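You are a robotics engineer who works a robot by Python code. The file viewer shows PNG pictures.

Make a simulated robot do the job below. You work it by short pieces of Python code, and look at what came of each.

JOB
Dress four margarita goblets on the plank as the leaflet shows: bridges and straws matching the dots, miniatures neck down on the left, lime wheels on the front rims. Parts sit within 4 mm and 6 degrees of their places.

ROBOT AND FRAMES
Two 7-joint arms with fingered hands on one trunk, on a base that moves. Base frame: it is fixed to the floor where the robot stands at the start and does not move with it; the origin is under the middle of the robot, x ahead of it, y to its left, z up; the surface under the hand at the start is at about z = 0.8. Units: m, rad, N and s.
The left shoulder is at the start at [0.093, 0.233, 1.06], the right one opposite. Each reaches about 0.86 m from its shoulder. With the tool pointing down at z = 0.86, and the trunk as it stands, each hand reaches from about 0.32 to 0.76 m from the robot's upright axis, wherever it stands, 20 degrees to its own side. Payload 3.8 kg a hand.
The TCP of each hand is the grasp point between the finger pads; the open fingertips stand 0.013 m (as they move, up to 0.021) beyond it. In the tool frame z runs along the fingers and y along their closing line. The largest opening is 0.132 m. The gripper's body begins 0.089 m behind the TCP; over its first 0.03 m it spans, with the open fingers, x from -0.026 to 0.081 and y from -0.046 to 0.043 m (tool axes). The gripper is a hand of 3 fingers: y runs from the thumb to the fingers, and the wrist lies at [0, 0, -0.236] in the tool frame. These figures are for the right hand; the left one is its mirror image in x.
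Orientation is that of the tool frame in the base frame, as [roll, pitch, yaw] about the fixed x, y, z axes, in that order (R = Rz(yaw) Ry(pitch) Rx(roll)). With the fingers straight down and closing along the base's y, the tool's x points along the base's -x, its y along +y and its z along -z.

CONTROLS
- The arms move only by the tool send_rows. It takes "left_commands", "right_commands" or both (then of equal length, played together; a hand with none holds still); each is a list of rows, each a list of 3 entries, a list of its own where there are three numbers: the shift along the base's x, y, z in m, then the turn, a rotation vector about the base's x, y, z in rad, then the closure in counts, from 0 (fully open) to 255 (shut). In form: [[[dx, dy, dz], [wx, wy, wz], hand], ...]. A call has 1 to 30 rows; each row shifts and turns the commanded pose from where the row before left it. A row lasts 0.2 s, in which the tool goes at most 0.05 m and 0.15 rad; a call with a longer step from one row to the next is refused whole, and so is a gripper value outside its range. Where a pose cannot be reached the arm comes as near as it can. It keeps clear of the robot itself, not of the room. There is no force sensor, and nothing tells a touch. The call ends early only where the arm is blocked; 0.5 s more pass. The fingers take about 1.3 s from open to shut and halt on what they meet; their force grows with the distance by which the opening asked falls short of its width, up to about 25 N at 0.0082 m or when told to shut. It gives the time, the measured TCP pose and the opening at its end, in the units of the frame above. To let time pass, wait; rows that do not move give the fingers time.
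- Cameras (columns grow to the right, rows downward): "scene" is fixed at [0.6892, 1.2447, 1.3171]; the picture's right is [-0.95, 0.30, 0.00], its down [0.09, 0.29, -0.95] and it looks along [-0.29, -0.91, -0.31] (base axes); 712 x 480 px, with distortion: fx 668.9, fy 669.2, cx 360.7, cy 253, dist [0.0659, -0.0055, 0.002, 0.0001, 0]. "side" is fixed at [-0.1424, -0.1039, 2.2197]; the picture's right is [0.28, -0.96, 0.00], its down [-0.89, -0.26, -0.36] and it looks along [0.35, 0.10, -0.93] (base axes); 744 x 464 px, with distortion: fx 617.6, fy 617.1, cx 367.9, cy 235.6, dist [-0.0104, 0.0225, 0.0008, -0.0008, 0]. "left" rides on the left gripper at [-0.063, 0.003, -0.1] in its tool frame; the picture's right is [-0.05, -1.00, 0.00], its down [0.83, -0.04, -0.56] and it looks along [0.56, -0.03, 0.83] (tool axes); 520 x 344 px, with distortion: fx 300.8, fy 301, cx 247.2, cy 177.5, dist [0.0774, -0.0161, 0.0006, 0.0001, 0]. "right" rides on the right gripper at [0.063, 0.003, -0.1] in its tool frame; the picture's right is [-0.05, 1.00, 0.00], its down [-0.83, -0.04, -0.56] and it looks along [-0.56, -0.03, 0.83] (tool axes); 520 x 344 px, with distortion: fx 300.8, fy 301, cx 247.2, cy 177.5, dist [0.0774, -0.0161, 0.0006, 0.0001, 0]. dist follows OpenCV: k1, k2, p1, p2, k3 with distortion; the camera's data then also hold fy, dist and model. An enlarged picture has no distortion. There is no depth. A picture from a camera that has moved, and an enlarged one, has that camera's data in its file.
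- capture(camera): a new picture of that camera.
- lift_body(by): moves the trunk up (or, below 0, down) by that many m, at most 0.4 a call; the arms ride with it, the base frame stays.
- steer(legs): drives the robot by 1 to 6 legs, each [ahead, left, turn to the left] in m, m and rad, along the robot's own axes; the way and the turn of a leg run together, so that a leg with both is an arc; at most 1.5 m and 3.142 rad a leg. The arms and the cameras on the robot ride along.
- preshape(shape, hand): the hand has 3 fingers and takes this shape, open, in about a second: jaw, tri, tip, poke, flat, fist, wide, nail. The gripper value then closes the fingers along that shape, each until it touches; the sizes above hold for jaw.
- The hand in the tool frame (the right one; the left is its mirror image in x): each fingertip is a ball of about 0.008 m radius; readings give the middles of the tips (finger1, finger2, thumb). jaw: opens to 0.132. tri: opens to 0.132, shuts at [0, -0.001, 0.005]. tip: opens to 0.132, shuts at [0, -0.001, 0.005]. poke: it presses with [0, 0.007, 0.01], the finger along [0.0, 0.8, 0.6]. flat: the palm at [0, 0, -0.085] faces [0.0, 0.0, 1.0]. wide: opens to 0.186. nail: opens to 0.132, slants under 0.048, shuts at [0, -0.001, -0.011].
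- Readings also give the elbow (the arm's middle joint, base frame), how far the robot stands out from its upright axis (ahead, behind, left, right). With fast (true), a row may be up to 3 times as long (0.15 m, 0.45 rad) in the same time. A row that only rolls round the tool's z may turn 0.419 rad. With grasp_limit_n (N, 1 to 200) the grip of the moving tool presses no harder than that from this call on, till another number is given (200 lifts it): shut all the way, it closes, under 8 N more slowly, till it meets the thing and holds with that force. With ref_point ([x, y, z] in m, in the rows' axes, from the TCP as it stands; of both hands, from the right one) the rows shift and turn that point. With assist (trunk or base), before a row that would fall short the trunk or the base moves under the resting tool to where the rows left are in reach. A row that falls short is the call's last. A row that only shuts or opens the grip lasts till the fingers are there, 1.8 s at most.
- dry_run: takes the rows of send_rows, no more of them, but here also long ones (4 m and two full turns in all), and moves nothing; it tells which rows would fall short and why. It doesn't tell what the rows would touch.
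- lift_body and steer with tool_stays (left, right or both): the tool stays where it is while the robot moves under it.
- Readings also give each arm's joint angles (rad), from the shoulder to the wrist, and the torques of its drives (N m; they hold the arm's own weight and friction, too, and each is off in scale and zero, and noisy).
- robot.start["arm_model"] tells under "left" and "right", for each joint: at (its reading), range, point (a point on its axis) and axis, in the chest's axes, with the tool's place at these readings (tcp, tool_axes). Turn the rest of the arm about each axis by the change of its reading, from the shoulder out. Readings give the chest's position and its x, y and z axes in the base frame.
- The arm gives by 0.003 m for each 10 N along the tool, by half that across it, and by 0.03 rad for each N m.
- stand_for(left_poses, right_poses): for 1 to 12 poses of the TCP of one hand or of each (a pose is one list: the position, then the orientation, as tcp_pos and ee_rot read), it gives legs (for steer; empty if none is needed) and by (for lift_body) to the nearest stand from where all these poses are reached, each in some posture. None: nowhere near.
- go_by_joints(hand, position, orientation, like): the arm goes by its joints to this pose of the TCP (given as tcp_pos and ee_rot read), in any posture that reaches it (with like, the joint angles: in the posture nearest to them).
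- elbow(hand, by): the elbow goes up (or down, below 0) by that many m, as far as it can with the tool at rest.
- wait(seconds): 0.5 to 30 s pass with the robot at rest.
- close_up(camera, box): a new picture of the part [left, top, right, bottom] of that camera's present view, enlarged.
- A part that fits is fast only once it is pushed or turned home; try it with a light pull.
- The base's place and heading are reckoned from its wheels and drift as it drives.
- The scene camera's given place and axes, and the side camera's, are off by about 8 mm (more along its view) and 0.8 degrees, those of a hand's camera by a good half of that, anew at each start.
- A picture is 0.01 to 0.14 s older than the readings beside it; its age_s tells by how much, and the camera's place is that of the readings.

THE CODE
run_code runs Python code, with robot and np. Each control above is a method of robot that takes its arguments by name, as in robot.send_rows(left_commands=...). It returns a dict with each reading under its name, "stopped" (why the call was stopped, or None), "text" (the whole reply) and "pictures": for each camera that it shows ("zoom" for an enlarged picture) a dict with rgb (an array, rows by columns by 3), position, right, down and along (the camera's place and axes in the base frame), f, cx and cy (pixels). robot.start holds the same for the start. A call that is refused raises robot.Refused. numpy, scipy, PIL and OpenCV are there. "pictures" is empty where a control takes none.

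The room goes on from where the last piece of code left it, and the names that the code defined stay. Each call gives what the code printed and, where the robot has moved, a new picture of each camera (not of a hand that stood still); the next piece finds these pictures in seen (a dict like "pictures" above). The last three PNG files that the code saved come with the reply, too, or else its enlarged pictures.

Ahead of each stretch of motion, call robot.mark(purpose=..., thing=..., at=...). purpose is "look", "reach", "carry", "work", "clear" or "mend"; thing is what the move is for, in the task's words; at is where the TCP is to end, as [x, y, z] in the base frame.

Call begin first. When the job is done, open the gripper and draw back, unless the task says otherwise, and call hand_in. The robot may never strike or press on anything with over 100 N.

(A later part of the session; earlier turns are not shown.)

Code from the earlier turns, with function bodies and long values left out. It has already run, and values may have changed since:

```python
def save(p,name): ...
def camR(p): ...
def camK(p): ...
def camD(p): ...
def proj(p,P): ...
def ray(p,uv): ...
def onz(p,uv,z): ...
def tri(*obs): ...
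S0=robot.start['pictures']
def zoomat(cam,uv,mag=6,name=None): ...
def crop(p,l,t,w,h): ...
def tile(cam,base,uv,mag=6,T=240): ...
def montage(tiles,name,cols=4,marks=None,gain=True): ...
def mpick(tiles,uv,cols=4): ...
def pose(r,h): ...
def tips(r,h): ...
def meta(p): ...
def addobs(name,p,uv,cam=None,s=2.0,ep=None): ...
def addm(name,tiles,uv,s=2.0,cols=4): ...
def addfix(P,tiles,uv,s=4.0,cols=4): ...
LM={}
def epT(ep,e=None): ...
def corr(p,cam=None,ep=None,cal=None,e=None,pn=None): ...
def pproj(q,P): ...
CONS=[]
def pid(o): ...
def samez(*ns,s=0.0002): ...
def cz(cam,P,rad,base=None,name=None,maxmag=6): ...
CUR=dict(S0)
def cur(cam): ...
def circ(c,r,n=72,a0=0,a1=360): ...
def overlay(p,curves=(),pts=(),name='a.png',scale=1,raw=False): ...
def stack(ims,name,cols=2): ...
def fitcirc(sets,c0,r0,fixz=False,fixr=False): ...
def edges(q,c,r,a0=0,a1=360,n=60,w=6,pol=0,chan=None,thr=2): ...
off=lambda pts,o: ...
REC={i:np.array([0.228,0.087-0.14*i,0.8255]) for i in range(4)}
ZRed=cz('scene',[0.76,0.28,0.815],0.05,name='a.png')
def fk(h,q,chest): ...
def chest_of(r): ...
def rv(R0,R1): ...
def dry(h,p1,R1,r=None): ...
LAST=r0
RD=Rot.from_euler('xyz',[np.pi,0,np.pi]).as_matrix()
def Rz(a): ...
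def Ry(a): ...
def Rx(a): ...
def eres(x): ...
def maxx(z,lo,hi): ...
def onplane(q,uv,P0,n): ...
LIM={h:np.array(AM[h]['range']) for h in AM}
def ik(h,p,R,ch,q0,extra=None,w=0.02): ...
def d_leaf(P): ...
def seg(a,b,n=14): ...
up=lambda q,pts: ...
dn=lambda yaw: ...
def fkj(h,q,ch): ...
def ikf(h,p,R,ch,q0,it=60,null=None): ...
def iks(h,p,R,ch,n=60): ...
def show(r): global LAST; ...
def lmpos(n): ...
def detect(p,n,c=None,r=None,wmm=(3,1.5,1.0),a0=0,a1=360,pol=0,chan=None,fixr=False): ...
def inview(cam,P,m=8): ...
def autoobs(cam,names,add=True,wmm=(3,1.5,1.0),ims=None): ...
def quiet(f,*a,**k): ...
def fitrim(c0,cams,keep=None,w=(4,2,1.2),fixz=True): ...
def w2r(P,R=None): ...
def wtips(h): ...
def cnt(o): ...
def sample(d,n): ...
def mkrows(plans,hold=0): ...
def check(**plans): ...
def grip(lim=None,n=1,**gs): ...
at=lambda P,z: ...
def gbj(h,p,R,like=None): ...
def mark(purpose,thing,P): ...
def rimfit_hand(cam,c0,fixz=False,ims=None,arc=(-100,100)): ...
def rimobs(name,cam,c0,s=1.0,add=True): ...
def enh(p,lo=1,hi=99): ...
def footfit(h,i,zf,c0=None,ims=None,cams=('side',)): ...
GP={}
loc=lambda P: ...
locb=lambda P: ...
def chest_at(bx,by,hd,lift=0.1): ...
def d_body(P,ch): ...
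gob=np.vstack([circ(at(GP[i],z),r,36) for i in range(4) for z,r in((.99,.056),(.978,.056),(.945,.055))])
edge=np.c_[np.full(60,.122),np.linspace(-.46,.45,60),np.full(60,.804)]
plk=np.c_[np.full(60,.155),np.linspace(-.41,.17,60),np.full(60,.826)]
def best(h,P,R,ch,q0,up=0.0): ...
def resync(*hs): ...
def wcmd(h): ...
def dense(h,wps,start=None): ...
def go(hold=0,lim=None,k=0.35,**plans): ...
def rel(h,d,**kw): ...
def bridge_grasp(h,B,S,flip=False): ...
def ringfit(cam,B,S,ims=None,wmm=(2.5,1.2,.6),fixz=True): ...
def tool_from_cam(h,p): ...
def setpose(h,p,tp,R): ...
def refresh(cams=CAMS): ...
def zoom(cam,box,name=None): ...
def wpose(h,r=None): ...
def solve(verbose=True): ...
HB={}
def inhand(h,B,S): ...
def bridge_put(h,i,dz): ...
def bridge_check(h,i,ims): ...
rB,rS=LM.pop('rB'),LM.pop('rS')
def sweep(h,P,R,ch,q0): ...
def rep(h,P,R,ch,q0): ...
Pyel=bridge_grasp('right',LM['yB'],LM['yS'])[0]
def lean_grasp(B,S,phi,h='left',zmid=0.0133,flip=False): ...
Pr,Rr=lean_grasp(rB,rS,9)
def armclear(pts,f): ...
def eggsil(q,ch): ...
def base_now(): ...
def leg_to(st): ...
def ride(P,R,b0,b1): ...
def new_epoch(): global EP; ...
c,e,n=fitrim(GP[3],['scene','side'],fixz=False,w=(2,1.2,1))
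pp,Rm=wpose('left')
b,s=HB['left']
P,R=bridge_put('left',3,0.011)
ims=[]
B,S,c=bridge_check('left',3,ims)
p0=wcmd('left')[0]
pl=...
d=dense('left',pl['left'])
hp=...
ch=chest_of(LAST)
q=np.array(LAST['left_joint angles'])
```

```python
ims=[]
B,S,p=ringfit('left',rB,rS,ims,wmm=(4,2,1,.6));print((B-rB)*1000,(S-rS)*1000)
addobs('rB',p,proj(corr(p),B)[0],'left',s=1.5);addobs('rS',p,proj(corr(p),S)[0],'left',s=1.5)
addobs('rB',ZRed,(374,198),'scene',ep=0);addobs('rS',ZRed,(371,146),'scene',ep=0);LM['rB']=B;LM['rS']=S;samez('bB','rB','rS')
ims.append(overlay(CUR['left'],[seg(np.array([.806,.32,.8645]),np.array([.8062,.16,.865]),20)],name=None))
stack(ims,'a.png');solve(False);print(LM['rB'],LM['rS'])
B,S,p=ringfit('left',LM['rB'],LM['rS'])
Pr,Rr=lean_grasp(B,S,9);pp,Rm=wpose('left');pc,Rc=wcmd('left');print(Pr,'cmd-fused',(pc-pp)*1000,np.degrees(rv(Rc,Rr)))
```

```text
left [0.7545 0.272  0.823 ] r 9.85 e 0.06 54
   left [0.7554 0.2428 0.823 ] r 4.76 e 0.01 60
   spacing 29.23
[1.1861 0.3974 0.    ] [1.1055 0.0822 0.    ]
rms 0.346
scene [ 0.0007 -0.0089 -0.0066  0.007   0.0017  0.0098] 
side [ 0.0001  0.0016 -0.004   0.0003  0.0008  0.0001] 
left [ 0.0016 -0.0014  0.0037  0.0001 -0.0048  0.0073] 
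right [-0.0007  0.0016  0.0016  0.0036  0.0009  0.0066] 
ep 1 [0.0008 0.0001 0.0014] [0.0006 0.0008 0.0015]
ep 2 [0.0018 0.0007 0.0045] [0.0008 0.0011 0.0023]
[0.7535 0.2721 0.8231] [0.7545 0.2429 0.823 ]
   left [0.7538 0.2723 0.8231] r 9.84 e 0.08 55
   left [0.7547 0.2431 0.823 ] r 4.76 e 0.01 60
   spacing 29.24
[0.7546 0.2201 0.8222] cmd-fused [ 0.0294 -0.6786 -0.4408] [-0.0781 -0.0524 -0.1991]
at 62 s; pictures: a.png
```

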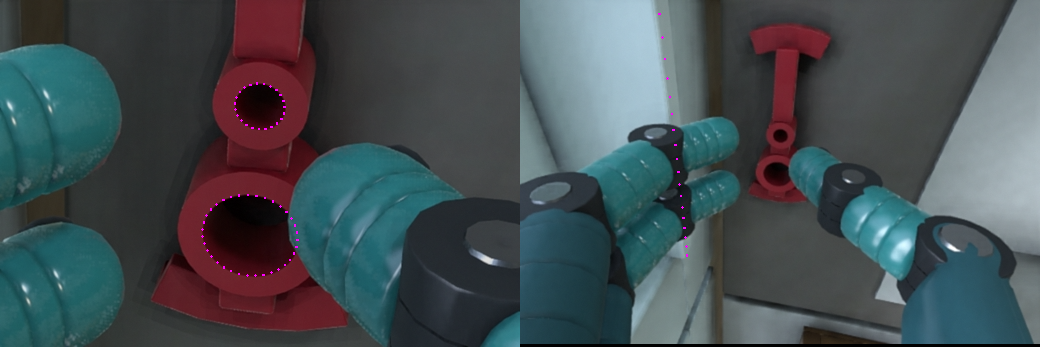

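```python
mark('reach','red bridge',Pr)
pl=dict(left=[dict(p=Pr+[0,0,.02],R=Rr,v=.018)])
if check(**pl): go(**pl)
refresh()
ch=chest_of(LAST);q=np.array(LAST['left_joint angles']);pts=fk('left',q,ch)[2];print('clear now',armclear(pts,d_leaf),'at grasp',armclear(ikf('left',*w2r(Pr,Rr),ch,q)[2],d_leaf))
ims=[];B,S,p=ringfit('left',LM['rB'],LM['rS'],ims);pp,Rm=wpose('left');P2,R2=lean_grasp(B,S,9);print((P2-pp)*1000,np.degrees(rv(Rm,R2)))
ims.append(overlay(cz('scene',[.62,.24,1.09],.07),[seg(LM['lfTL'],LM['lfTR'],43)],name=None));ims.append(overlay(cz('scene',pp+[.01,0,.02],.06),[seg(np.array([.806,.32,.8645]),np.array([.8062,.16,.865]),17)],wtips('left'),name=None))
stack(ims[1:],'a.png')
```

```text
5 rows: every row is in reach
stopped None t 63.6 base [-0.035, 0.0629, -0.991] chest [-0.0288, 0.0527, 1.1531] 15.5
left [0.754, 0.2169, 0.8411] [2.987, -0.002, 1.6] open 0.0196 q [1.325, 1.908, -1.88, 1.269, -1.002, 0.815, -2.667] el [0.475, 0.2887, 1.2319]
right [-0.0418, -0.3217, 1.0718] [3.14, -0.003, -2.564] open 0.0231 q [1.944, 1.501, -1.145, 2.337, -1.077, 1.639, 1.311] el [-0.3289, -0.3898, 1.2775]
  err left [ 0.2 -0.3 -1.1] [0.11 0.15 0.12] n 5
clear now 0.032892943127387074 at grasp 0.020894200764091674
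   left [0.7538 0.2703 0.8231] r 9.8 e 0.01 60
   left [0.7548 0.2414 0.823 ] r 4.72 e 0.01 60
   spacing 28.97
[ -0.4457  -1.4302 -19.8   ] [-0.0946 -0.1502  0.0194]
at 64 s; pictures: scene, left, side, a.png
```

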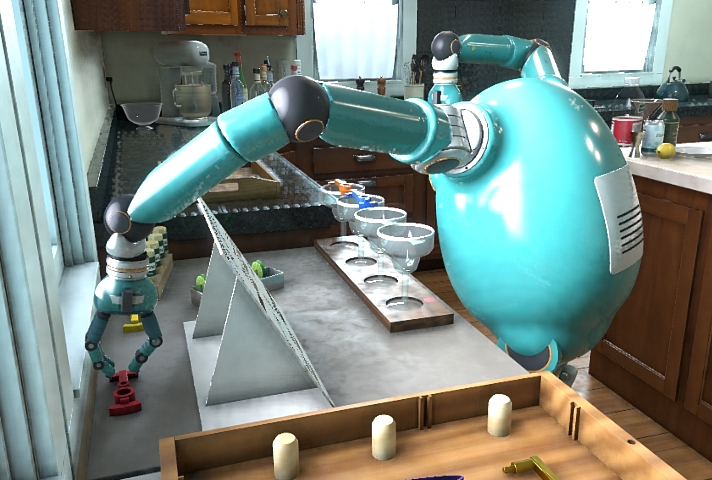

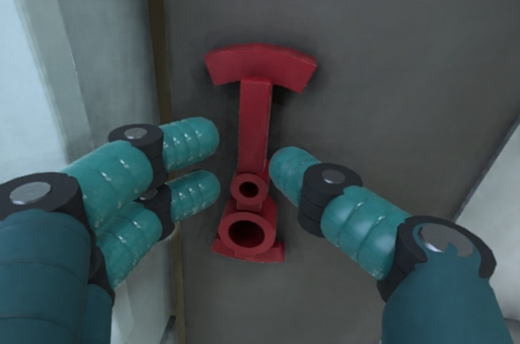

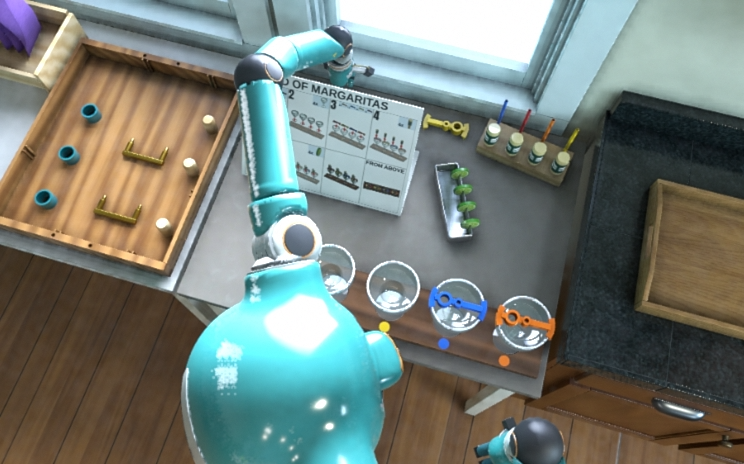

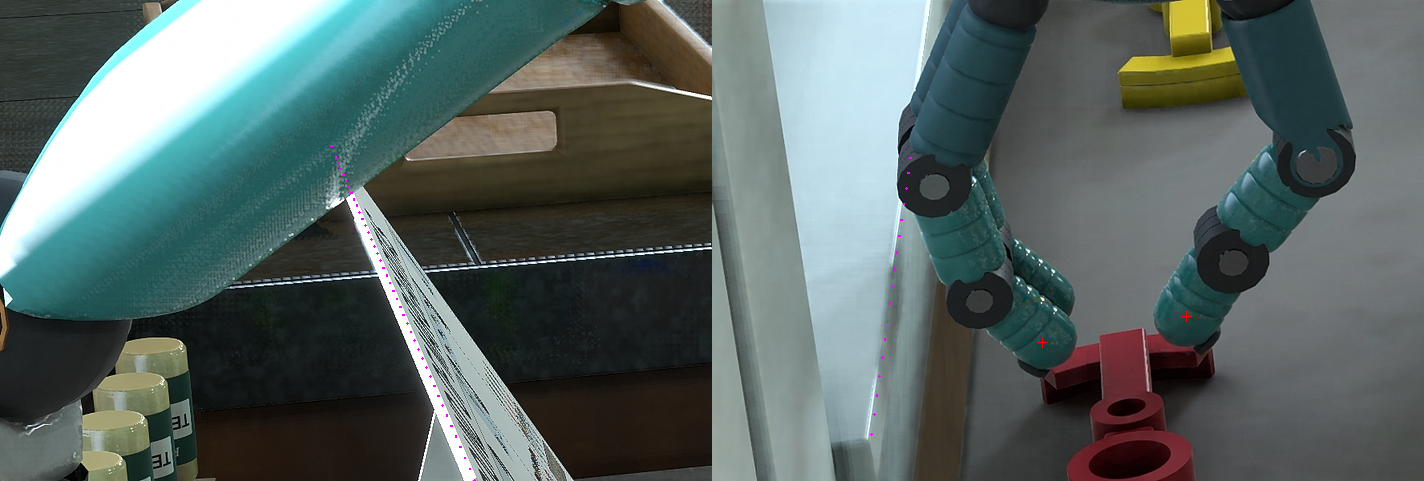

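```python
d=P2-pp
go(left=[rel('left',d*[1,1,.3]+[-.0003,0,0],v=.008,b=.003),rel('left',d+[-.0003,0,.0003],v=.008)])
if not LAST['stopped']: grip(lim=12,left=255)
refresh();ims=[];B,S,p=ringfit('left',LM['rB'],LM['rS'],ims);print((B-LM['rB'])*1000,(S-LM['rS'])*1000);inhand('left',B,S);print(HB['left']);RredPick=wpose('left')[1]
ims.append(overlay(cz('scene',wpose('left')[0]+[.01,0,.02],.06),[],wtips('left'),name=None));stack(ims,'a.png')
```

```text
stopped None t 64.7 base [-0.035, 0.0629, -0.991] chest [-0.0288, 0.0527, 1.1531] 15.5
left [0.7541, 0.216, 0.8228] [2.987, -0.004, 1.6] open 0.0196 q [1.288, 1.871, -1.895, 1.255, -0.965, 0.764, -2.679] el [0.4789, 0.2836, 1.2269]
right [-0.0417, -0.3216, 1.0717] [3.14, -0.003, -2.564] open 0.0231 q [1.944, 1.501, -1.145, 2.337, -1.077, 1.639, 1.311] el [-0.3289, -0.3887, 1.2741]
  err left [1.  0.4 0.5] [0.19 0.1  0.08] n 3
stopped None t 65.7 base [-0.035, 0.0629, -0.991] chest [-0.0287, 0.0527, 1.1531] 15.5
left [0.754, 0.2158, 0.8225] [2.987, -0.004, 1.6] open 0.0091 q [1.288, 1.873, -1.895, 1.257, -0.965, 0.763, -2.679] el [0.4789, 0.2836, 1.2269]
right [-0.0417, -0.3216, 1.0716] [3.14, -0.003, -2.564] open 0.0231 q [1.944, 1.501, -1.145, 2.337, -1.077, 1.639, 1.311] el [-0.3289, -0.3887, 1.2741]
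left [[-0.0121, 0.0128, 0.0048], [0.0119, 0.0128, 0.0046], [0.0001, -0.0117, 0.0036]]
   left [0.7527 0.2715 0.8231] r 9.88 e 0.05 60
   left [0.754  0.2423 0.823 ] r 4.75 e 0.02 60
   spacing 29.22
[-0.8187 -0.5644  0.    ] [-0.4773 -0.5909  0.    ]
(array([ 0.0523,  0.0007, -0.0003]), array([ 0.023 ,  0.001 , -0.0003]))
at 66 s; pictures: scene, left, side, a.png
```

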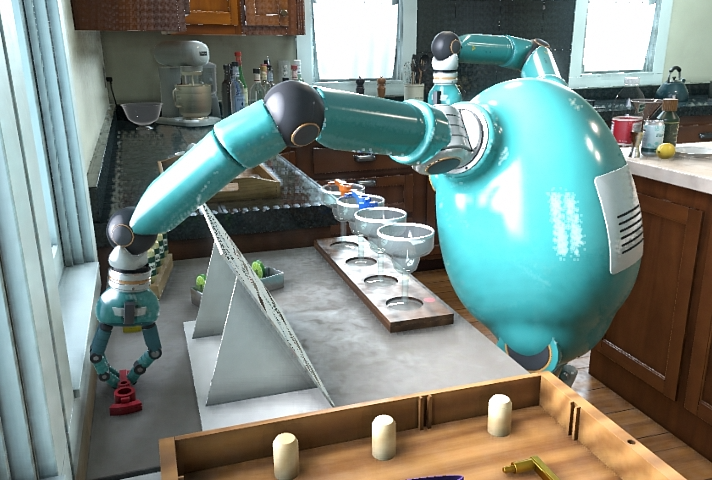

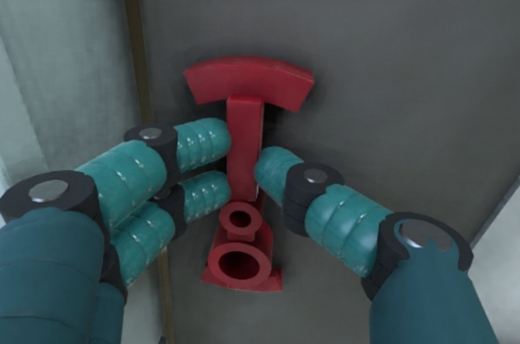

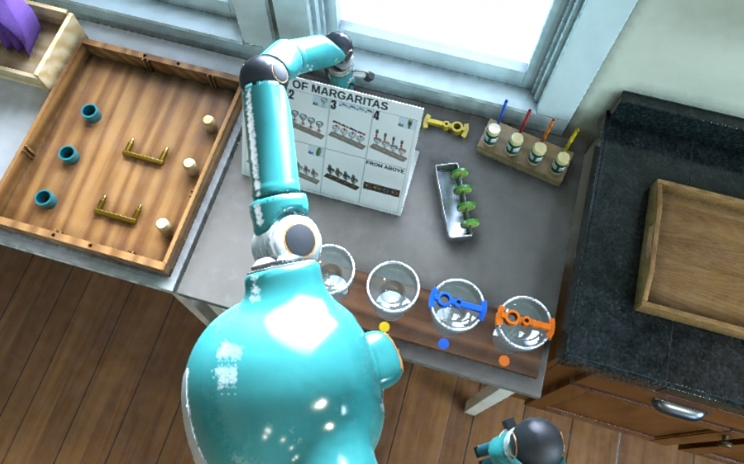

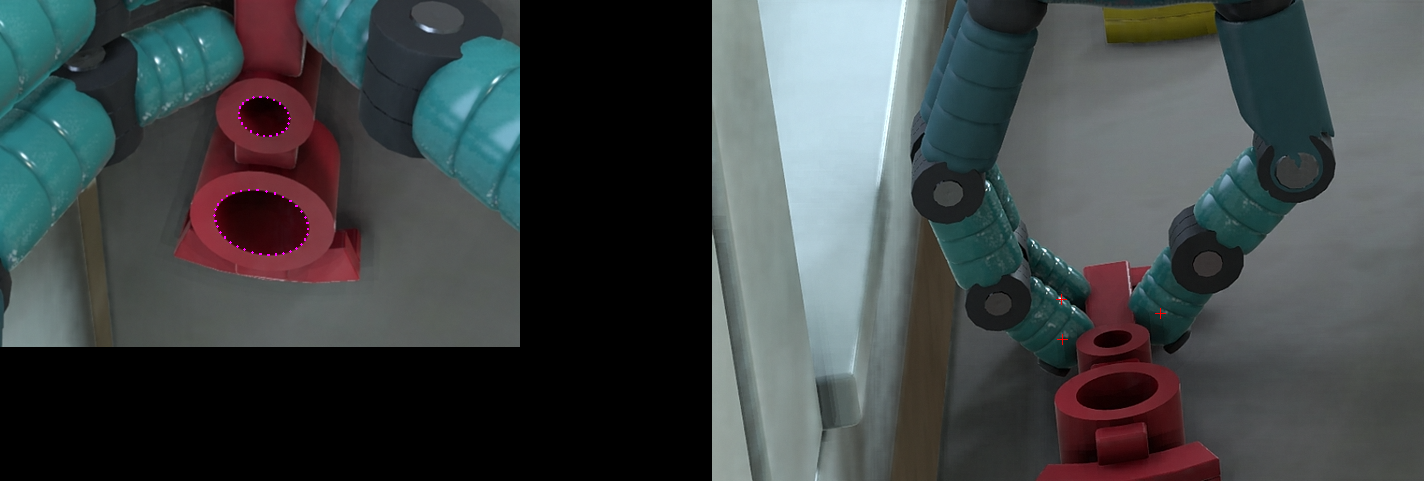

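```python
zm=cz('side',[.71,-.275,.88],.115,name='a.png');zm2=cz('scene',[.72,-.27,.875],.085,name='b.png');zt=cz('side',[.545,-.15,.84],.09,name='c.png')
```

```text
at 66 s; pictures: a.png, b.png, c.png
```

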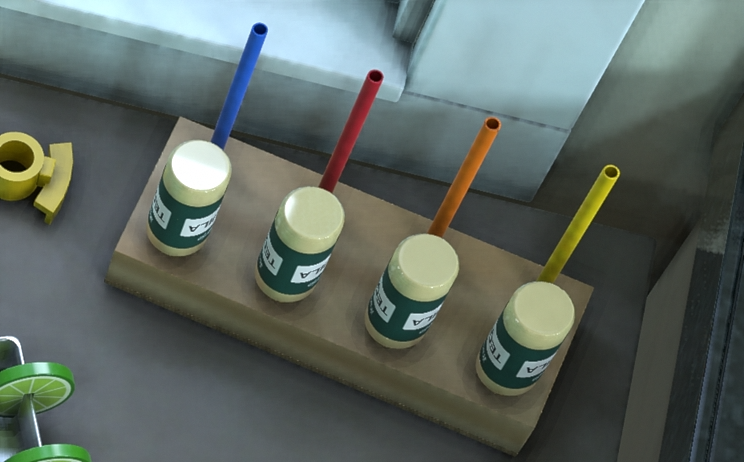

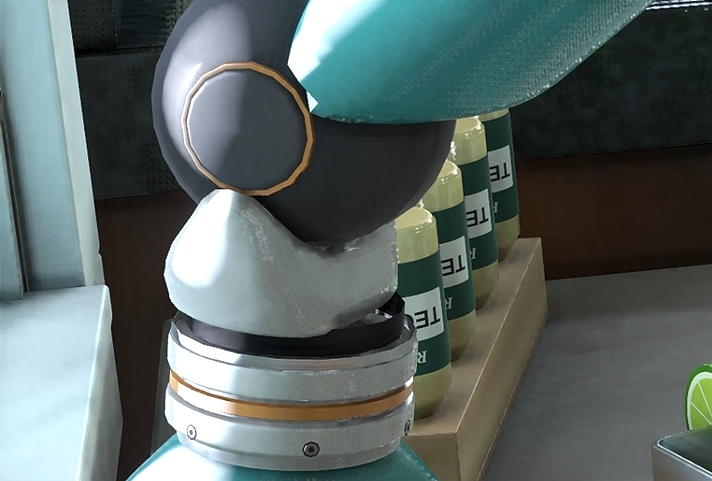

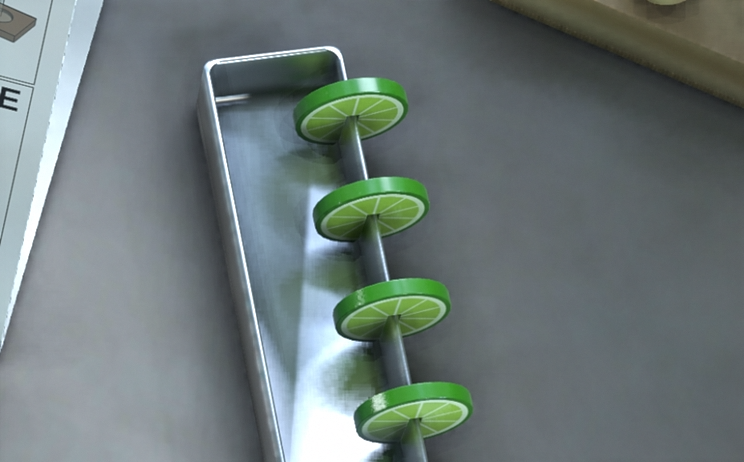

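```python
def arc_clear(st,lift=.1):
    b=base_now();a,l,th=leg_to(st);out=[]
    for t in np.linspace(0.001,1,15):
        T=th*t;d=Rz(b[2]+np.degrees(T)/2)@np.array([a,l,0])*t*np.sin(T/2)/(T/2);c=chest_at(b[0]+d[0],b[1]+d[1],b[2]+np.degrees(T),lift)
        out.append(min(d_body(gob,c).min(),d_body(np.r_[edge,plk],c).min()))
    return np.round(out,3)
SY=(-.032,-.02,42);print(arc_clear(SY),leg_to(SY))
print(rep('right',Pyel,Rz(90)@RD,chest_at(*SY),[1.6,1.2,-1.8,1.,-1,1.,0.3]))
p0,R0=wcmd('left');b=base_now()
Pw=Rz(b[2])@[.39,.15,1.085]+[b[0],b[1],0];Rw=Rz(b[2]-7)@R0
pl=dict(left=[dict(p=at(p0,.87),v=.015,b=.01),dict(p=[.748,.215,1.125],b=.06),dict(p=[.53,.08,1.125],b=.08),dict(p=Pw,R=Rw)])
d=dense('left',pl['left']);hp=np.vstack([d['p']+d['R']@np.array(o) for o in([.083,.024,.02],[.083,-.024,.02],[-.037,.024,.02],[-.037,-.024,.02],[0,.057,-.043],[0,-.057,-.043],[-.08,0,-.09],[0,-.05,-.12])])
print('hand-leaflet',d_leaf(hp).min().round(3),Pw)
mark('carry','red bridge',at(GP[0],.99)-[0,.023,0])
if d_leaf(hp).min()>.025 and check(**pl): go(**pl)
```

```text
[0.026 0.035 0.043 0.049 0.055 0.061 0.065 0.066 0.064 0.063 0.062 0.057 0.05  0.043 0.036] [0.011138419572119368, -0.08936382574901297, 1.7278945321942765]
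q3 -2.5 q7 0.4 ez 1.193 lf 0.047 | q3 -2.1 q7 0.5 ez 1.178 lf 0.052 | q3 -1.7 q7 0.6 ez 1.152 lf 0.056 | q3 -1.2 q7 0.6 ez 1.120 lf 0.056 | q3 -0.7 q7 0.6 ez 1.085 lf 0.054 | q3 -0.2 q7 0.5 ez 1.051 lf 0.048 | q3 0.2 q7 0.4 ez 1.027 lf 0.037
hand-leaflet 0.033 [ 0.3048 -0.1855  1.085 ]
28 rows: every row is in reach
stopped None t 71.6 base [-0.035, 0.0629, -0.991] chest [-0.0291, 0.0536, 1.155] 15.2
left [0.3026, -0.1872, 1.0849] [2.985, 0.0, 0.483] open 0.0091 q [1.873, 1.19, -1.025, 2.154, -1.311, 1.709, -1.806] el [0.4903, 0.0552, 1.2566]
right [-0.0417, -0.3216, 1.0717] [3.14, -0.003, -2.561] open 0.0231 q [1.937, 1.499, -1.15, 2.335, -1.082, 1.635, 1.309] el [-0.3294, -0.3896, 1.276]
  err left [ 0.4 -0.8 -0.1] [-0.1   0.07  0.05] n 28
at 72 s; pictures: scene, left, side
```

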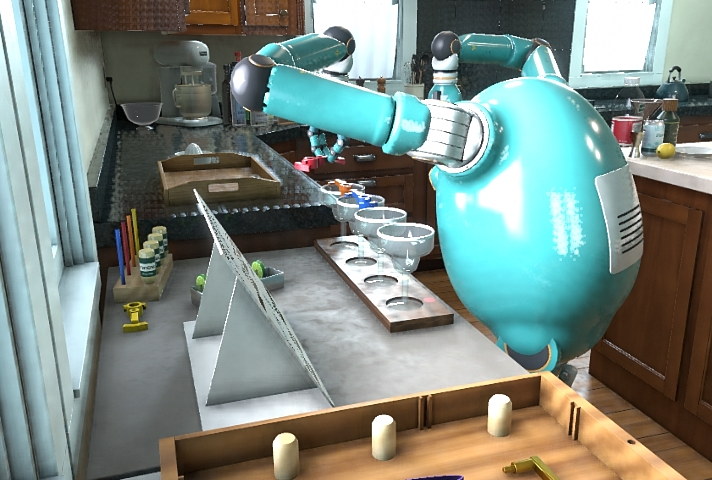

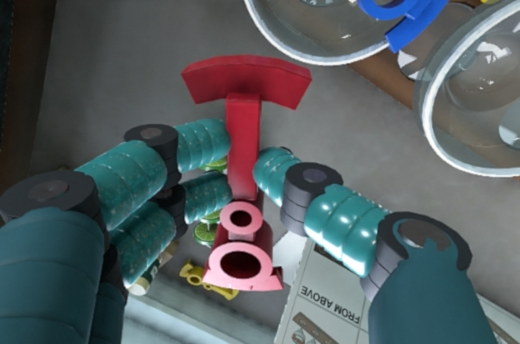

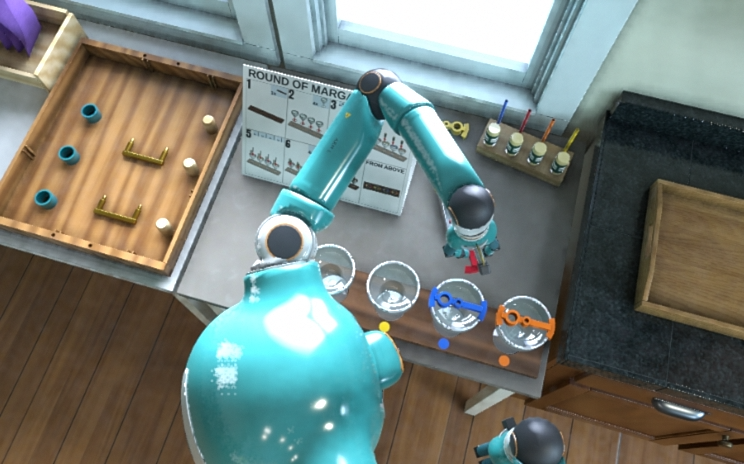

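```python
mark('reach','yellow bridge',Pyel)
r=robot.steer(legs=[leg_to(SY)]);show(r);resync();print(base_now())
new_epoch()
ims=[]
autoobs('right',['yB','yS','bB2','dotR','dotY'],wmm=(4,2,1.2),ims=ims,add=False)
ch=chest_of(LAST);print(d_body(gob,ch).min())
stack([overlay(CUR['right'],[circ(GP[i],.0555) for i in range(4)],[LM['lfBR'],LM['pFL'],LM['lfTR']],name=None,scale=1.4),overlay(CUR['left'],[circ(GP[i],.0555) for i in range(4)],[LM['lfBR'],LM['pFL'],LM['pNL']],name=None,scale=1.4)],'a.png')
```

```text
stopped None t 76.2 base [-0.0379, -0.0227, 0.74] chest [-0.027, -0.0131, 1.1559] 15.2
left [0.1557, 0.3541, 1.0841] [2.987, -0.001, 2.222] open 0.0096 q [1.873, 1.194, -1.023, 2.155, -1.311, 1.707, -1.806] el [-0.1135, 0.4998, 1.2577]
right [0.3451, 0.0366, 1.0719] [3.138, -0.003, -0.825] open 0.0231 q [1.937, 1.499, -1.15, 2.335, -1.082, 1.635, 1.309] el [0.4612, -0.2372, 1.2742]
[-0.0327 -0.0183 42.5094]
right dotR d [ 1.6 -0.5] r 0.0109 e 0.41 29 REJ
right dotY d [ 0.2 -1. ] r 0.012 e 0.01 60 ok
0.03422220040165784
at 76 s; pictures: scene, right, left, side, a.png
```

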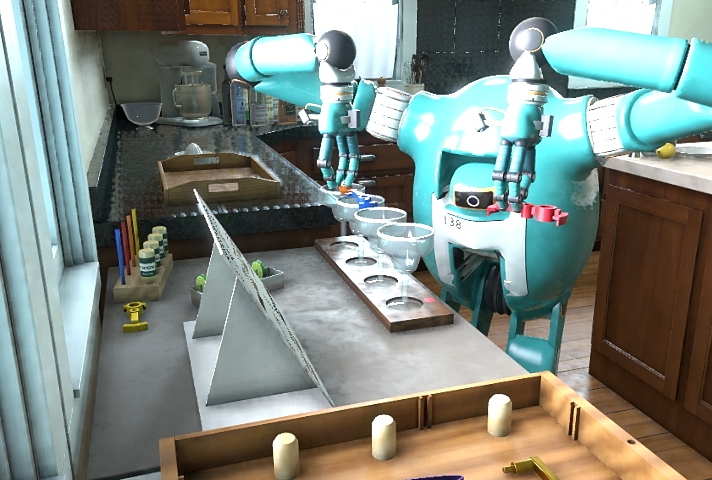

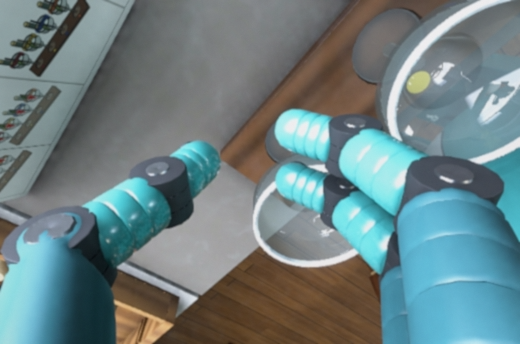

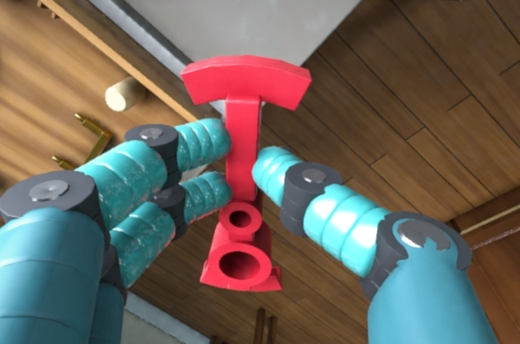

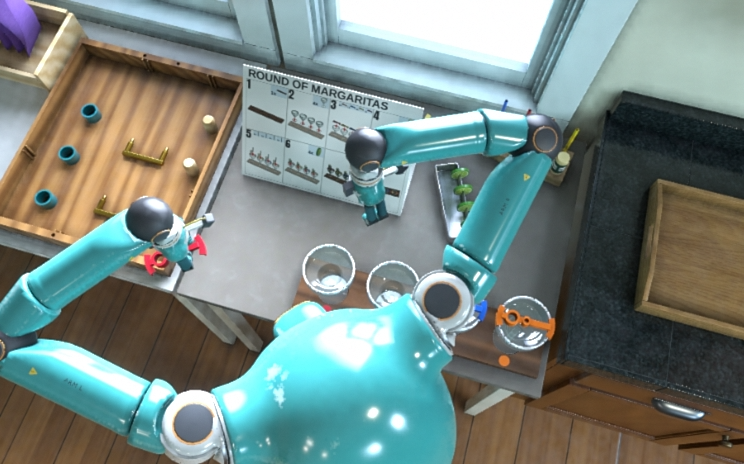

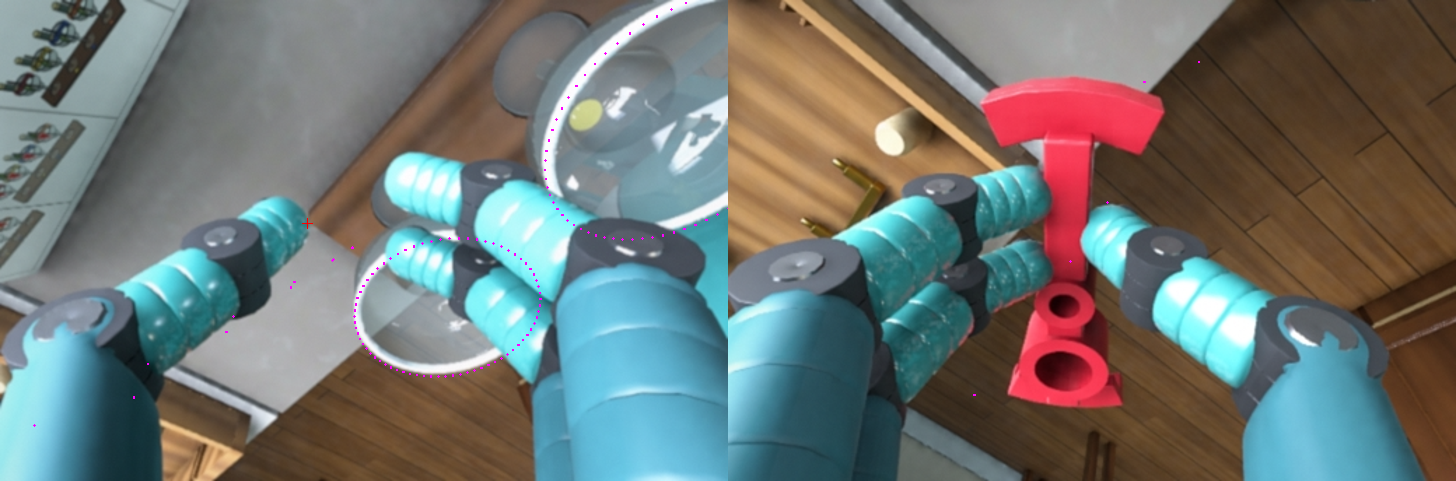

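```python
quiet(autoobs,'right',['dotY'],wmm=(3,1.5,1))
Py,Ry_=bridge_grasp('right',LM['yB'],LM['yS'],flip=True)
pl=dict(right=[dict(p=[.58,-.135,1.07],b=.08,R=Ry_),dict(p=[.735,-.10,1.02],b=.06),dict(p=at(Py,.92),b=.04),dict(p=Py+[0,0,.02],v=.02)])
d=dense('right',pl['right']);hp=np.vstack([d['p']+d['R']@np.array(o) for o in([0,.02,.013],[0,-.02,.013],[-.02,.057,-.043],[0,-.057,-.043],[-.028,.047,-.12],[-.04,0,-.236],[0,.04,-.236])])
print('hand-leaflet',d_leaf(hp).min().round(3))
ch=chest_of(LAST);q=np.array(LAST['right_joint angles']);cl=[]
for i in range(0,len(d['p']),20):
    q,e,pts=ikf('right',d['p'][i],d['R'][i],ch,q);cl.append(armclear(pts,d_leaf))
print(np.min(cl),q)
mark('reach','yellow bridge',Py)
if d_leaf(hp).min()>.03 and np.min(cl)>.025 and check(**pl): go(**pl)
refresh();ch=chest_of(LAST);print('clear now',armclear(fk('right',LAST['right_joint angles'],ch)[2],d_leaf))
ims=[];B,S,p=ringfit('right',LM['yB'],LM['yS'],ims,wmm=(5,2.5,1.2,.6));print((B-LM['yB'])*1000,(S-LM['yS'])*1000);stack(ims,'a.png')
```

```text
hand-leaflet 0.077
0.06197560470413894 [ 1.4189  1.2317 -1.4016  0.8326 -1.3416  1.3126  0.6249]
21 rows: every row is in reach
stopped None t 80.8 base [-0.0379, -0.0226, 0.74] chest [-0.0272, -0.0139, 1.1558] 14.8
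left [0.1556, 0.3543, 1.0842] [2.987, -0.001, 2.222] open 0.0095 q [1.864, 1.19, -1.028, 2.154, -1.316, 1.702, -1.81] el [-0.1132, 0.4963, 1.2605]
right [0.7375, -0.0435, 0.8425] [-3.136, 0.002, -1.573] open 0.0231 q [1.386, 1.236, -1.349, 0.845, -1.377, 1.319, 0.639] el [0.485, -0.1931, 1.1464]
  err right [ 0.9 -0.2  0. ] [ 0.12 -0.32 -0.15] n 21
clear now 0.0638949588902159
   right [ 0.7391 -0.0964  0.823 ] r 9.77 e 0.01 25
   right [ 0.739  -0.0675  0.8231] r 4.67 e 0.01 60
   spacing 28.86
[ 0.1612 -3.946   0.    ] [ 0.2261 -4.082   0.    ]
at 81 s; pictures: scene, right, side, a.png
```

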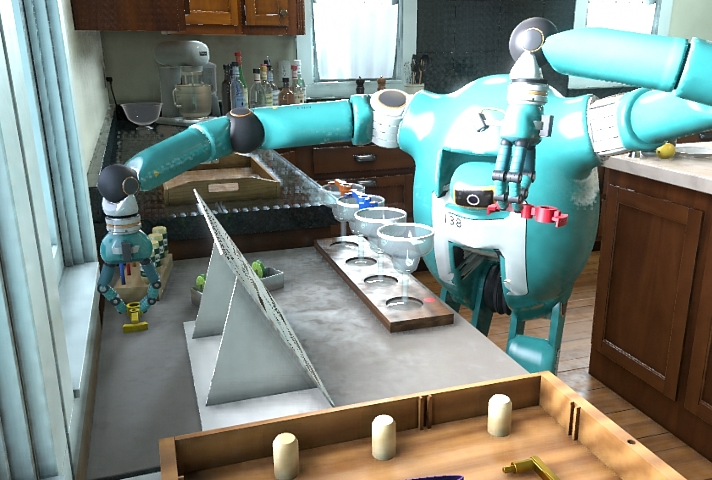

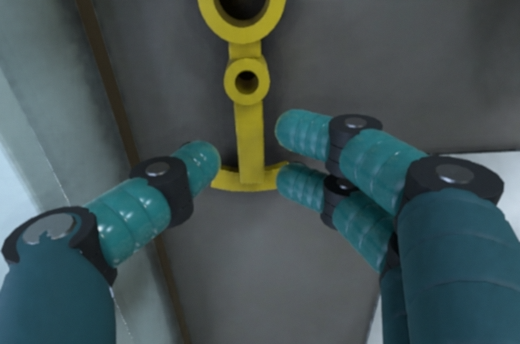

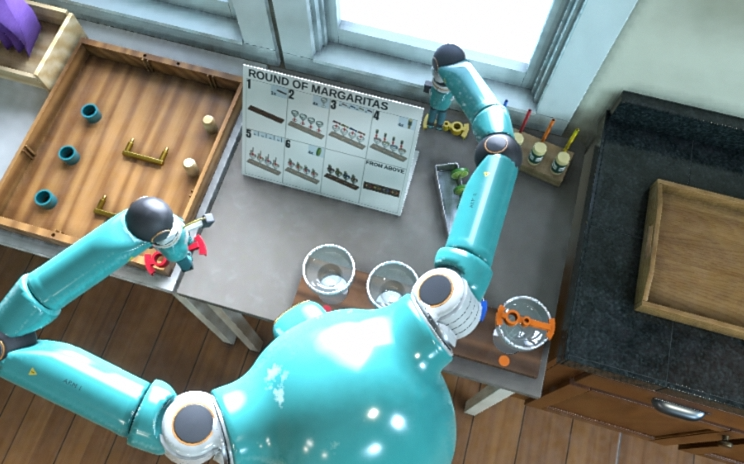

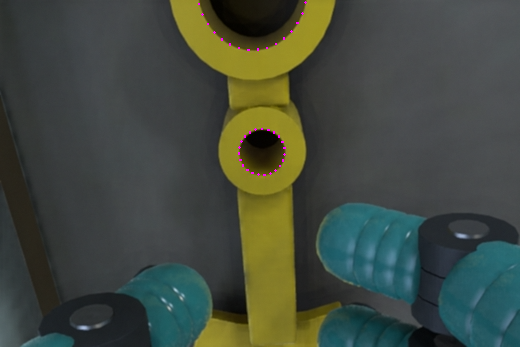

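```python
P2,R2=bridge_grasp('right',B,S,flip=True);pp,Rm=wpose('right');pc,Rc=wcmd('right');d=P2-pp;d[2]=P2[2]-(pp[2]+pc[2])/2;print(d*1000,np.degrees(rv(Rm,R2)))
go(right=[rel('right',d*[1,1,.3],v=.008,b=.003),rel('right',d,v=.008)])
if not LAST['stopped']: grip(lim=12,right=255)
refresh();ims=[];B2,S2,p=ringfit('right',B,S,ims);print((B2-B)*1000,(S2-S)*1000);inhand('right',B2,S2);print(HB['right']);stack(ims,'a.png')
```

```text
[ -0.6606  -3.2356 -20.0745] [-0.0507  0.2747  0.0585]
stopped None t 81.9 base [-0.0379, -0.0227, 0.74] chest [-0.0278, -0.014, 1.1555] 15.0
left [0.1556, 0.3543, 1.0842] [2.987, -0.001, 2.222] open 0.0095 q [1.869, 1.192, -1.026, 2.155, -1.312, 1.705, -1.808] el [-0.1114, 0.5023, 1.2561]
right [0.736, -0.0467, 0.8223] [-3.136, 0.002, -1.573] open 0.0231 q [1.377, 1.229, -1.401, 0.843, -1.339, 1.269, 0.634] el [0.488, -0.1903, 1.1403]
  err right [-0.3 -0.1 -0.1] [ 0.08 -0.21 -0.09] n 3
stopped None t 83.0 base [-0.0379, -0.0226, 0.74] chest [-0.0277, -0.014, 1.1555] 15.1
left [0.1557, 0.3543, 1.084] [2.987, -0.001, 2.222] open 0.0095 q [1.868, 1.192, -1.026, 2.155, -1.312, 1.705, -1.808] el [-0.1114, 0.5023, 1.2561]
right [0.736, -0.0469, 0.8223] [-3.136, 0.002, -1.573] open 0.0099 q [1.375, 1.23, -1.401, 0.845, -1.34, 1.267, 0.634] el [0.488, -0.1903, 1.1403]
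right [[0.0115, 0.0129, 0.0054], [-0.0121, 0.0121, 0.0055], [-0.0001, -0.0116, 0.0043]]
   right [ 0.7378 -0.0962  0.823 ] r 9.77 e 0.02 35
   right [ 0.7374 -0.0674  0.8231] r 4.69 e 0.02 60
   spacing 28.86
[-1.2445  0.1121  0.    ] [-1.595   0.1139  0.    ]
(array([ 0.052 ,  0.0001, -0.0009]), array([ 0.0231,  0.0005, -0.001 ]))
at 83 s; pictures: scene, right, side, a.png
```

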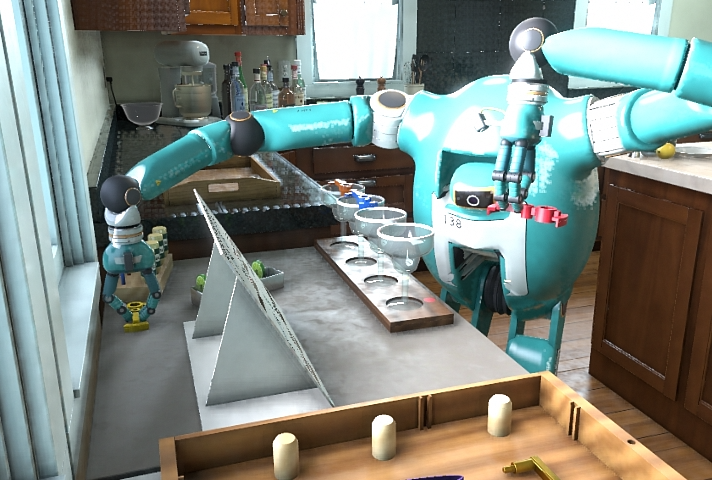

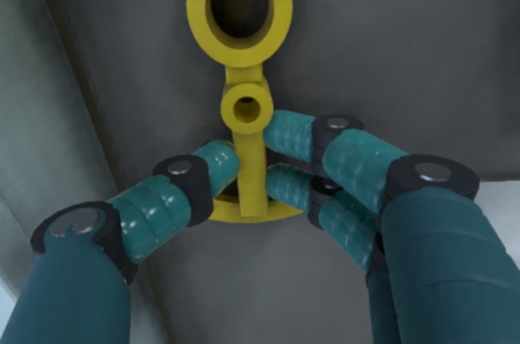

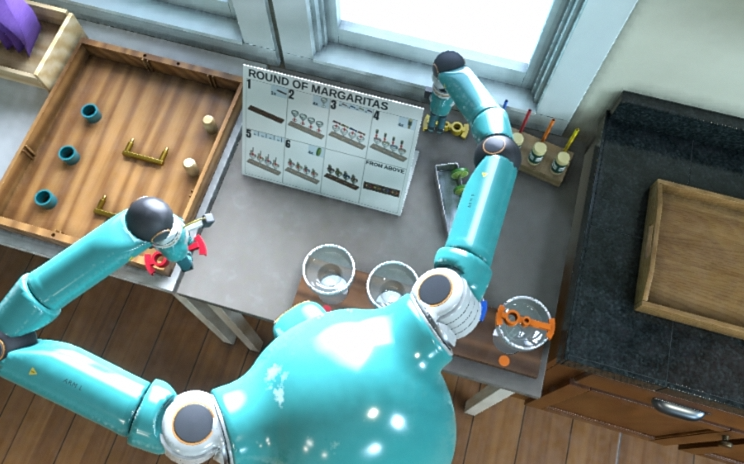

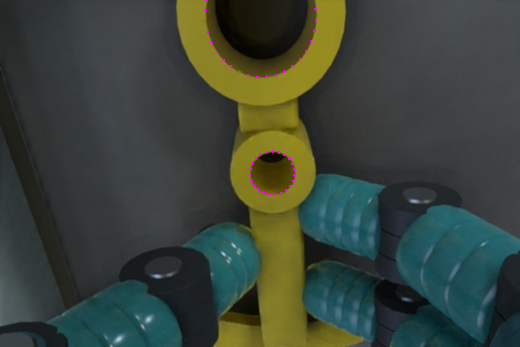

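```python
csc=corr(S0['scene'],'scene');qm=corr(zm)
print(tri((qm,(198,166)),(csc,(146,252))),tri((qm,(543,307)),(csc,(159,229))))
ZM=tri((qm,(198,166)),(csc,(146,252)))[0][2]
MINI=list(onz(qm,[(198,166),(314,213),(429,260),(543,307)],ZM));print(np.array(MINI))
ST=dict(zip('BROY',onz(qm,[(260,30),(375,77),(493,124),(611,172)],0.9553)));print(ST)
qt_=corr(zt);ccr=corr(S0['right'],'right',0)
print([tri((qt_,a),(ccr,b)) for a,b in(((351,111),(304,220)),((371,209),(294,202)),((392,311),(283,181)),((413,412),(271,157)))])
LIME=list(onz(qt_,[(351,111),(371,209),(392,311),(413,412)],0.84));print(np.array(LIME))
def RT(az,th,cam_up=True): return Rz(az)@Ry(-th)@(Rz(180) if cam_up else np.eye(3))@RD
def feas(h,P,R,ch,q0):
    o=sweep(h,np.array(P),R,ch,np.array(q0,float))
    if not o: return '  --  '
    q,pts=max(o,key=lambda x:np.minimum(x[0]-LIM[h][:,0],LIM[h][:,1]-x[0]).min())
    return 'm%.2f q4 %.2f hb%.3f'%(np.minimum(q-LIM[h][:,0],LIM[h][:,1]-q).min(),q[3],(d_body(seg(np.array(P),pts[5]),ch)-.04).min())
for st in [(-.075,-.02,0,0),(-.075,-.04,8,0)]:
    ch=chest_at(*st);print(st,'gob',d_body(gob,ch).min().round(3),'sh',fk('right',[2,1.2,-1.5,1.2,-1.2,1.5,0],ch)[2][1].round(3))
    for az,th in((35,30),(-55,30)): print(' mini',az,th,[feas('right',M-[0,0,.008],RT(az,th),ch,[2,1.2,-1.5,1.,-1.2,1.2,-1]) for M in(MINI[0],MINI[3])])
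    for az,th in((0,40),): print(' straw',az,th,[feas('right',ST[c]-[0,0,.008],RT(az,th),ch,[2,1.2,-1.5,1.,-1.2,1.2,-1]) for c in 'BY'])
    print(' lime',[feas('right',at(L_,.853),Rz(116)@RD,ch,[2,1.2,-1.5,1.,-1.2,1.2,0]) for L_ in(LIME[0],LIME[3])])
    print(' miniput',[feas('right',at(GP[i],1.07)+[0,.029,0],RT(90,30),ch,[2,1.4,-1.2,2.2,-1.2,1.5,-1.7]) for i in range(4)])
    print(' strawput',[feas('right',at(GP[i],1.14),RT(90,40),ch,[2,1.4,-1.2,2.2,-1.2,1.5,-1.7]) for i in range(4)])
    print(' limeput',[feas('right',at(GP[i],1.0)-[.054,0,0],Rz(180)@RD,ch,[2,1.4,-1.2,2.2,-1.2,1.5,0]) for i in range(4)])
```

```text
(array([ 0.7072, -0.1817,  0.9042]), [0.0003, 0.0003]) (array([ 0.6753, -0.3597,  0.9051]), [0.0008, 0.0008])
[[ 0.7075 -0.1818  0.9042]
 [ 0.6973 -0.2424  0.9042]
 [ 0.687  -0.3019  0.9042]
 [ 0.6767 -0.36    0.9042]]
{'B': array([ 0.7578, -0.192 ,  0.9553]), 'R': array([ 0.7471, -0.2509,  0.9553]), 'O': array([ 0.7369, -0.3104,  0.9553]), 'Y': array([ 0.7263, -0.3692,  0.9553])}
[(array([ 0.599 , -0.1297,  0.8366]), [0.0001, 0.0001]), (array([ 0.5554, -0.1482,  0.8402]), [0.0005, 0.0005]), (array([ 0.5125, -0.1666,  0.8405]), [0.0003, 0.0003]), (array([ 0.4757, -0.1847,  0.8289]), [0.0007, 0.0007])]
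[[ 0.5971 -0.1296  0.84  ]
 [ 0.5552 -0.1478  0.84  ]
 [ 0.5126 -0.1664  0.84  ]
 [ 0.4713 -0.1846  0.84  ]]
(-0.075, -0.02, 0, 0) gob 0.036 sh [ 0.018 -0.254  1.055]
 mini 35 30 ['m0.76 q4 0.80 hb0.489', 'm0.81 q4 0.84 hb0.505']
 mini -55 30 ['  --  ', 'm0.68 q4 0.81 hb0.492']
 straw 0 40 ['m0.75 q4 0.79 hb0.475', 'm0.96 q4 1.00 hb0.487']
 lime ['m0.63 q4 0.81 hb0.425', 'm0.67 q4 1.67 hb0.316']
 miniput ['m0.54 q4 1.98 hb0.125', 'm0.27 q4 2.24 hb0.097', 'm0.22 q4 2.29 hb0.127', 'm0.36 q4 2.15 hb0.131']
 strawput ['m0.51 q4 2.00 hb0.136', 'm0.34 q4 2.17 hb0.122', 'm0.40 q4 2.12 hb0.137', 'm0.31 q4 1.89 hb0.156']
 limeput ['m0.41 q4 1.89 hb0.039', 'm0.21 q4 2.30 hb0.012', '  --  ', 'm0.04 q4 2.47 hb0.092']
(-0.075, -0.04, 8, 0) gob 0.032 sh [ 0.05  -0.259  1.055]
 mini 35 30 ['m0.95 q4 1.07 hb0.475', 'm0.98 q4 1.11 hb0.476']
 mini -55 30 ['m0.44 q4 0.47 hb0.480', 'm0.64 q4 1.09 hb0.474']
 straw 0 40 ['m0.89 q4 1.06 hb0.474', 'm1.00 q4 1.23 hb0.457']
 lime ['m0.66 q4 1.07 hb0.423', 'm0.68 q4 1.81 hb0.315']
 miniput ['m0.49 q4 2.03 hb0.127', 'm0.21 q4 2.31 hb0.097', 'm0.15 q4 2.36 hb0.102', 'm0.27 q4 2.25 hb0.101']
 strawput ['m0.45 q4 2.06 hb0.143', 'm0.28 q4 2.24 hb0.121', 'm0.32 q4 2.19 hb0.113', 'm0.22 q4 1.98 hb0.128']
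 limeput ['m0.41 q4 1.92 hb0.039', 'm0.17 q4 2.34 hb0.009', '  --  ', 'm0.03 q4 2.49 hb0.063']
at 83 s; pictures: none, as the robot has not moved
```

```python
def feas2(h,P,R,ch,n=25):
    o=[x for x in iks(h,np.array(P),R,ch,n) if x[0][5]>0]
    if not o: return '--'
    q,pts,m=o[0];return 'm%.2f %s hb%.3f'%(m,q.round(1),(d_body(seg(np.array(P),pts[5]),ch)-.03).min())
for st in [(-.075,-.03,0,0),(-.09,-.03,0,0),(-.09,-.035,5,0),(-.075,-.03,0,0.04)]:
    ch=chest_at(*st);print(st,'sh',fk('right',[2,1.2,-1.5,1.2,-1.2,1.5,0],ch)[2][1].round(3),'lime0',feas('right',at(LIME[0],.853),Rz(116)@RD,ch,[2,1.2,-1.5,1.,-1.2,1.2,0]))
    for i in(1,2,3):
        for z in(.99,1.03): print('   ',i,z,feas2('right',at(GP[i],z)-[.054,0,0],Rz(180)@RD,ch))
```

```text
(-0.075, -0.03, 0, 0) sh [ 0.018 -0.264  1.055] lime0 m0.62 q4 0.79 hb0.424
    1 0.99 m0.21 [ 2.5  0.8 -1.1  2.3 -1.   1.6  0.5] hb0.016
    1 1.03 m0.05 [ 2.2  0.6 -0.7  2.2 -1.   2.   0.7] hb0.044
    2 0.99 m0.09 [-0.2  2.3  1.5  2.4 -0.8  1.5 -0.1] hb0.080
    2 1.03 m0.20 [-0.1  2.3  1.5  2.3 -0.7  1.6 -0.1] hb0.080
    3 0.99 m0.06 [ 0.4  1.8  1.   2.4 -0.8  1.9 -0.4] hb0.097
    3 1.03 m0.12 [-0.8  1.8  2.1  2.3 -0.8  1.9 -0.4] hb0.097
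(-0.09, -0.03, 0, 0) sh [ 0.003 -0.264  1.055] lime0 m0.56 q4 0.60 hb0.439
    1 0.99 m0.24 [ 2.6  0.9 -1.3  2.3 -0.9  1.5  0.4] hb0.029
    1 1.03 m0.22 [ 2.4  0.8 -0.9  2.2 -1.   1.8  0.5] hb0.053
    2 0.99 m0.13 [-0.5  2.3  1.7  2.4 -0.8  1.6 -0. ] hb0.095
    2 1.03 m0.22 [-0.   2.4  1.4  2.3 -0.7  1.5 -0.2] hb0.095
    3 0.99 m0.12 [-0.2  1.8  1.4  2.4 -0.9  1.8 -0.4] hb0.111
    3 1.03 m0.15 [ 1.3  2.4 -0.2  2.4 -0.6  1.6 -0.8] hb0.111
(-0.09, -0.035, 5, 0) sh [ 0.023 -0.26   1.055] lime0 m0.62 q4 0.85 hb0.438
    1 0.99 m0.20 [ 2.3  0.8 -0.9  2.3 -1.   1.7  0.6] hb0.027
    1 1.03 m0.17 [ 2.3  0.8 -0.8  2.2 -0.9  1.8  0.6] hb0.051
    2 0.99 m0.08 [-0.2  2.3  1.5  2.4 -0.8  1.5 -0. ] hb0.077
    2 1.03 m0.14 [-0.9  2.4  2.4  2.4 -0.8  1.9  0.2] hb0.077
    3 0.99 m0.06 [-0.   1.7  1.3  2.5 -0.8  1.9 -0.3] hb0.096
    3 1.03 m0.08 [ 1.8  2.3 -0.5  2.4 -0.7  1.8 -0.6] hb0.095
(-0.075, -0.03, 0, 0.04) sh [ 0.002 -0.264  1.102] lime0 m0.55 q4 0.59 hb0.431
    1 0.99 m0.18 [ 2.1  0.7 -1.   2.3 -1.2  1.7  0.6] hb0.013
    1 1.03 m0.05 [ 2.   0.6 -0.7  2.3 -1.1  2.   0.7] hb0.015
    2 0.99 m0.04 [-0.5  2.4  1.5  2.5 -0.9  1.4 -0. ] hb0.088
    2 1.03 m0.02 [ 0.4  2.5  0.7  2.4 -0.5  1.2 -0.5] hb0.089
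    3 0.99 m0.02 [-1.1  1.8  2.   2.5 -1.1  1.6 -0.5] hb0.111
    3 1.03 m0.04 [ 1.1  2.5 -0.3  2.5 -0.7  1.3 -1. ] hb0.111
at 83 s; pictures: none, as the robot has not moved
```

```python
p0,R0=wcmd('right')
pl=dict(right=[dict(p=at(p0,.87),v=.015,b=.01),dict(p=at(p0,1.03),b=.04),dict(p=[.70,-.125,1.06],b=.04),dict(p=[.56,-.16,1.06],R=Rz(25)@R0,b=.05),dict(p=[.42,-.13,1.06],R=Rz(125)@R0)])
d=dense('right',pl['right']);hp=np.vstack([d['p']+d['R']@np.array(o) for o in([.083,.024,.02],[.083,-.024,.02],[-.037,.024,.02],[-.037,-.024,.02],[0,.057,-.043],[0,-.057,-.043],[.08,0,-.09],[-.028,.047,-.12])])
print('hand-leaflet',d_leaf(hp).min().round(3),'straw',np.linalg.norm(hp-ST['B'],axis=1).min().round(3))
SB=(-.08,-.04,6);print(arc_clear(SB),leg_to(SB))
mark('carry','yellow bridge',at(GP[1],.99)-[0,.023,0])
if d_leaf(hp).min()>.025 and check(**pl):
    r=go(**pl)
    if not r['stopped']:
        r=robot.steer(legs=[leg_to(SB)],tool_stays='right');show(r);resync();print(base_now())
```

```text
hand-leaflet 0.074 straw 0.066
[0.035 0.039 0.043 0.047 0.051 0.055 0.06  0.064 0.068 0.07  0.072 0.074 0.077 0.081 0.086] [-0.05390865343443402, 0.0016524735001860816, -0.6371702620704962]
31 rows: every row is in reach
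stopped None t 89.8 base [-0.0379, -0.0226, 0.74] chest [-0.0278, -0.0141, 1.1556] 15.0
left [0.1556, 0.3542, 1.0841] [2.987, -0.001, 2.222] open 0.0087 q [1.868, 1.192, -1.026, 2.155, -1.312, 1.705, -1.808] el [-0.1114, 0.5023, 1.2561]
right [0.418, -0.1327, 1.0602] [-3.139, -0.002, 0.609] open 0.01 q [1.89, 2.201, -1.319, 2.388, -1.11, 1.632, -0.817] el [0.3312, -0.419, 1.2658]
  err right [ 0.4 -1.3  0.2] [ 0.07 -0.17 -0.04] n 31
stopped None t 95.4 base [-0.0842, -0.0393, 0.109] chest [-0.0746, -0.0384, 1.1538] 15.5
left [0.287, 0.1491, 1.0843] [2.986, 0.0, 1.59] open 0.0086 q [1.878, 1.194, -1.021, 2.155, -1.307, 1.71, -1.805] el [0.16, 0.4274, 1.2549]
right [0.4155, -0.13, 1.0604] [3.141, 0.0, 0.615] open 0.0077 q [1.972, 1.044, -1.314, 1.669, -1.279, 1.658, -1.002] el [0.278, -0.3943, 1.2607]
[-0.0829 -0.0393  6.3559]
at 95 s; pictures: scene, right, left, side
```

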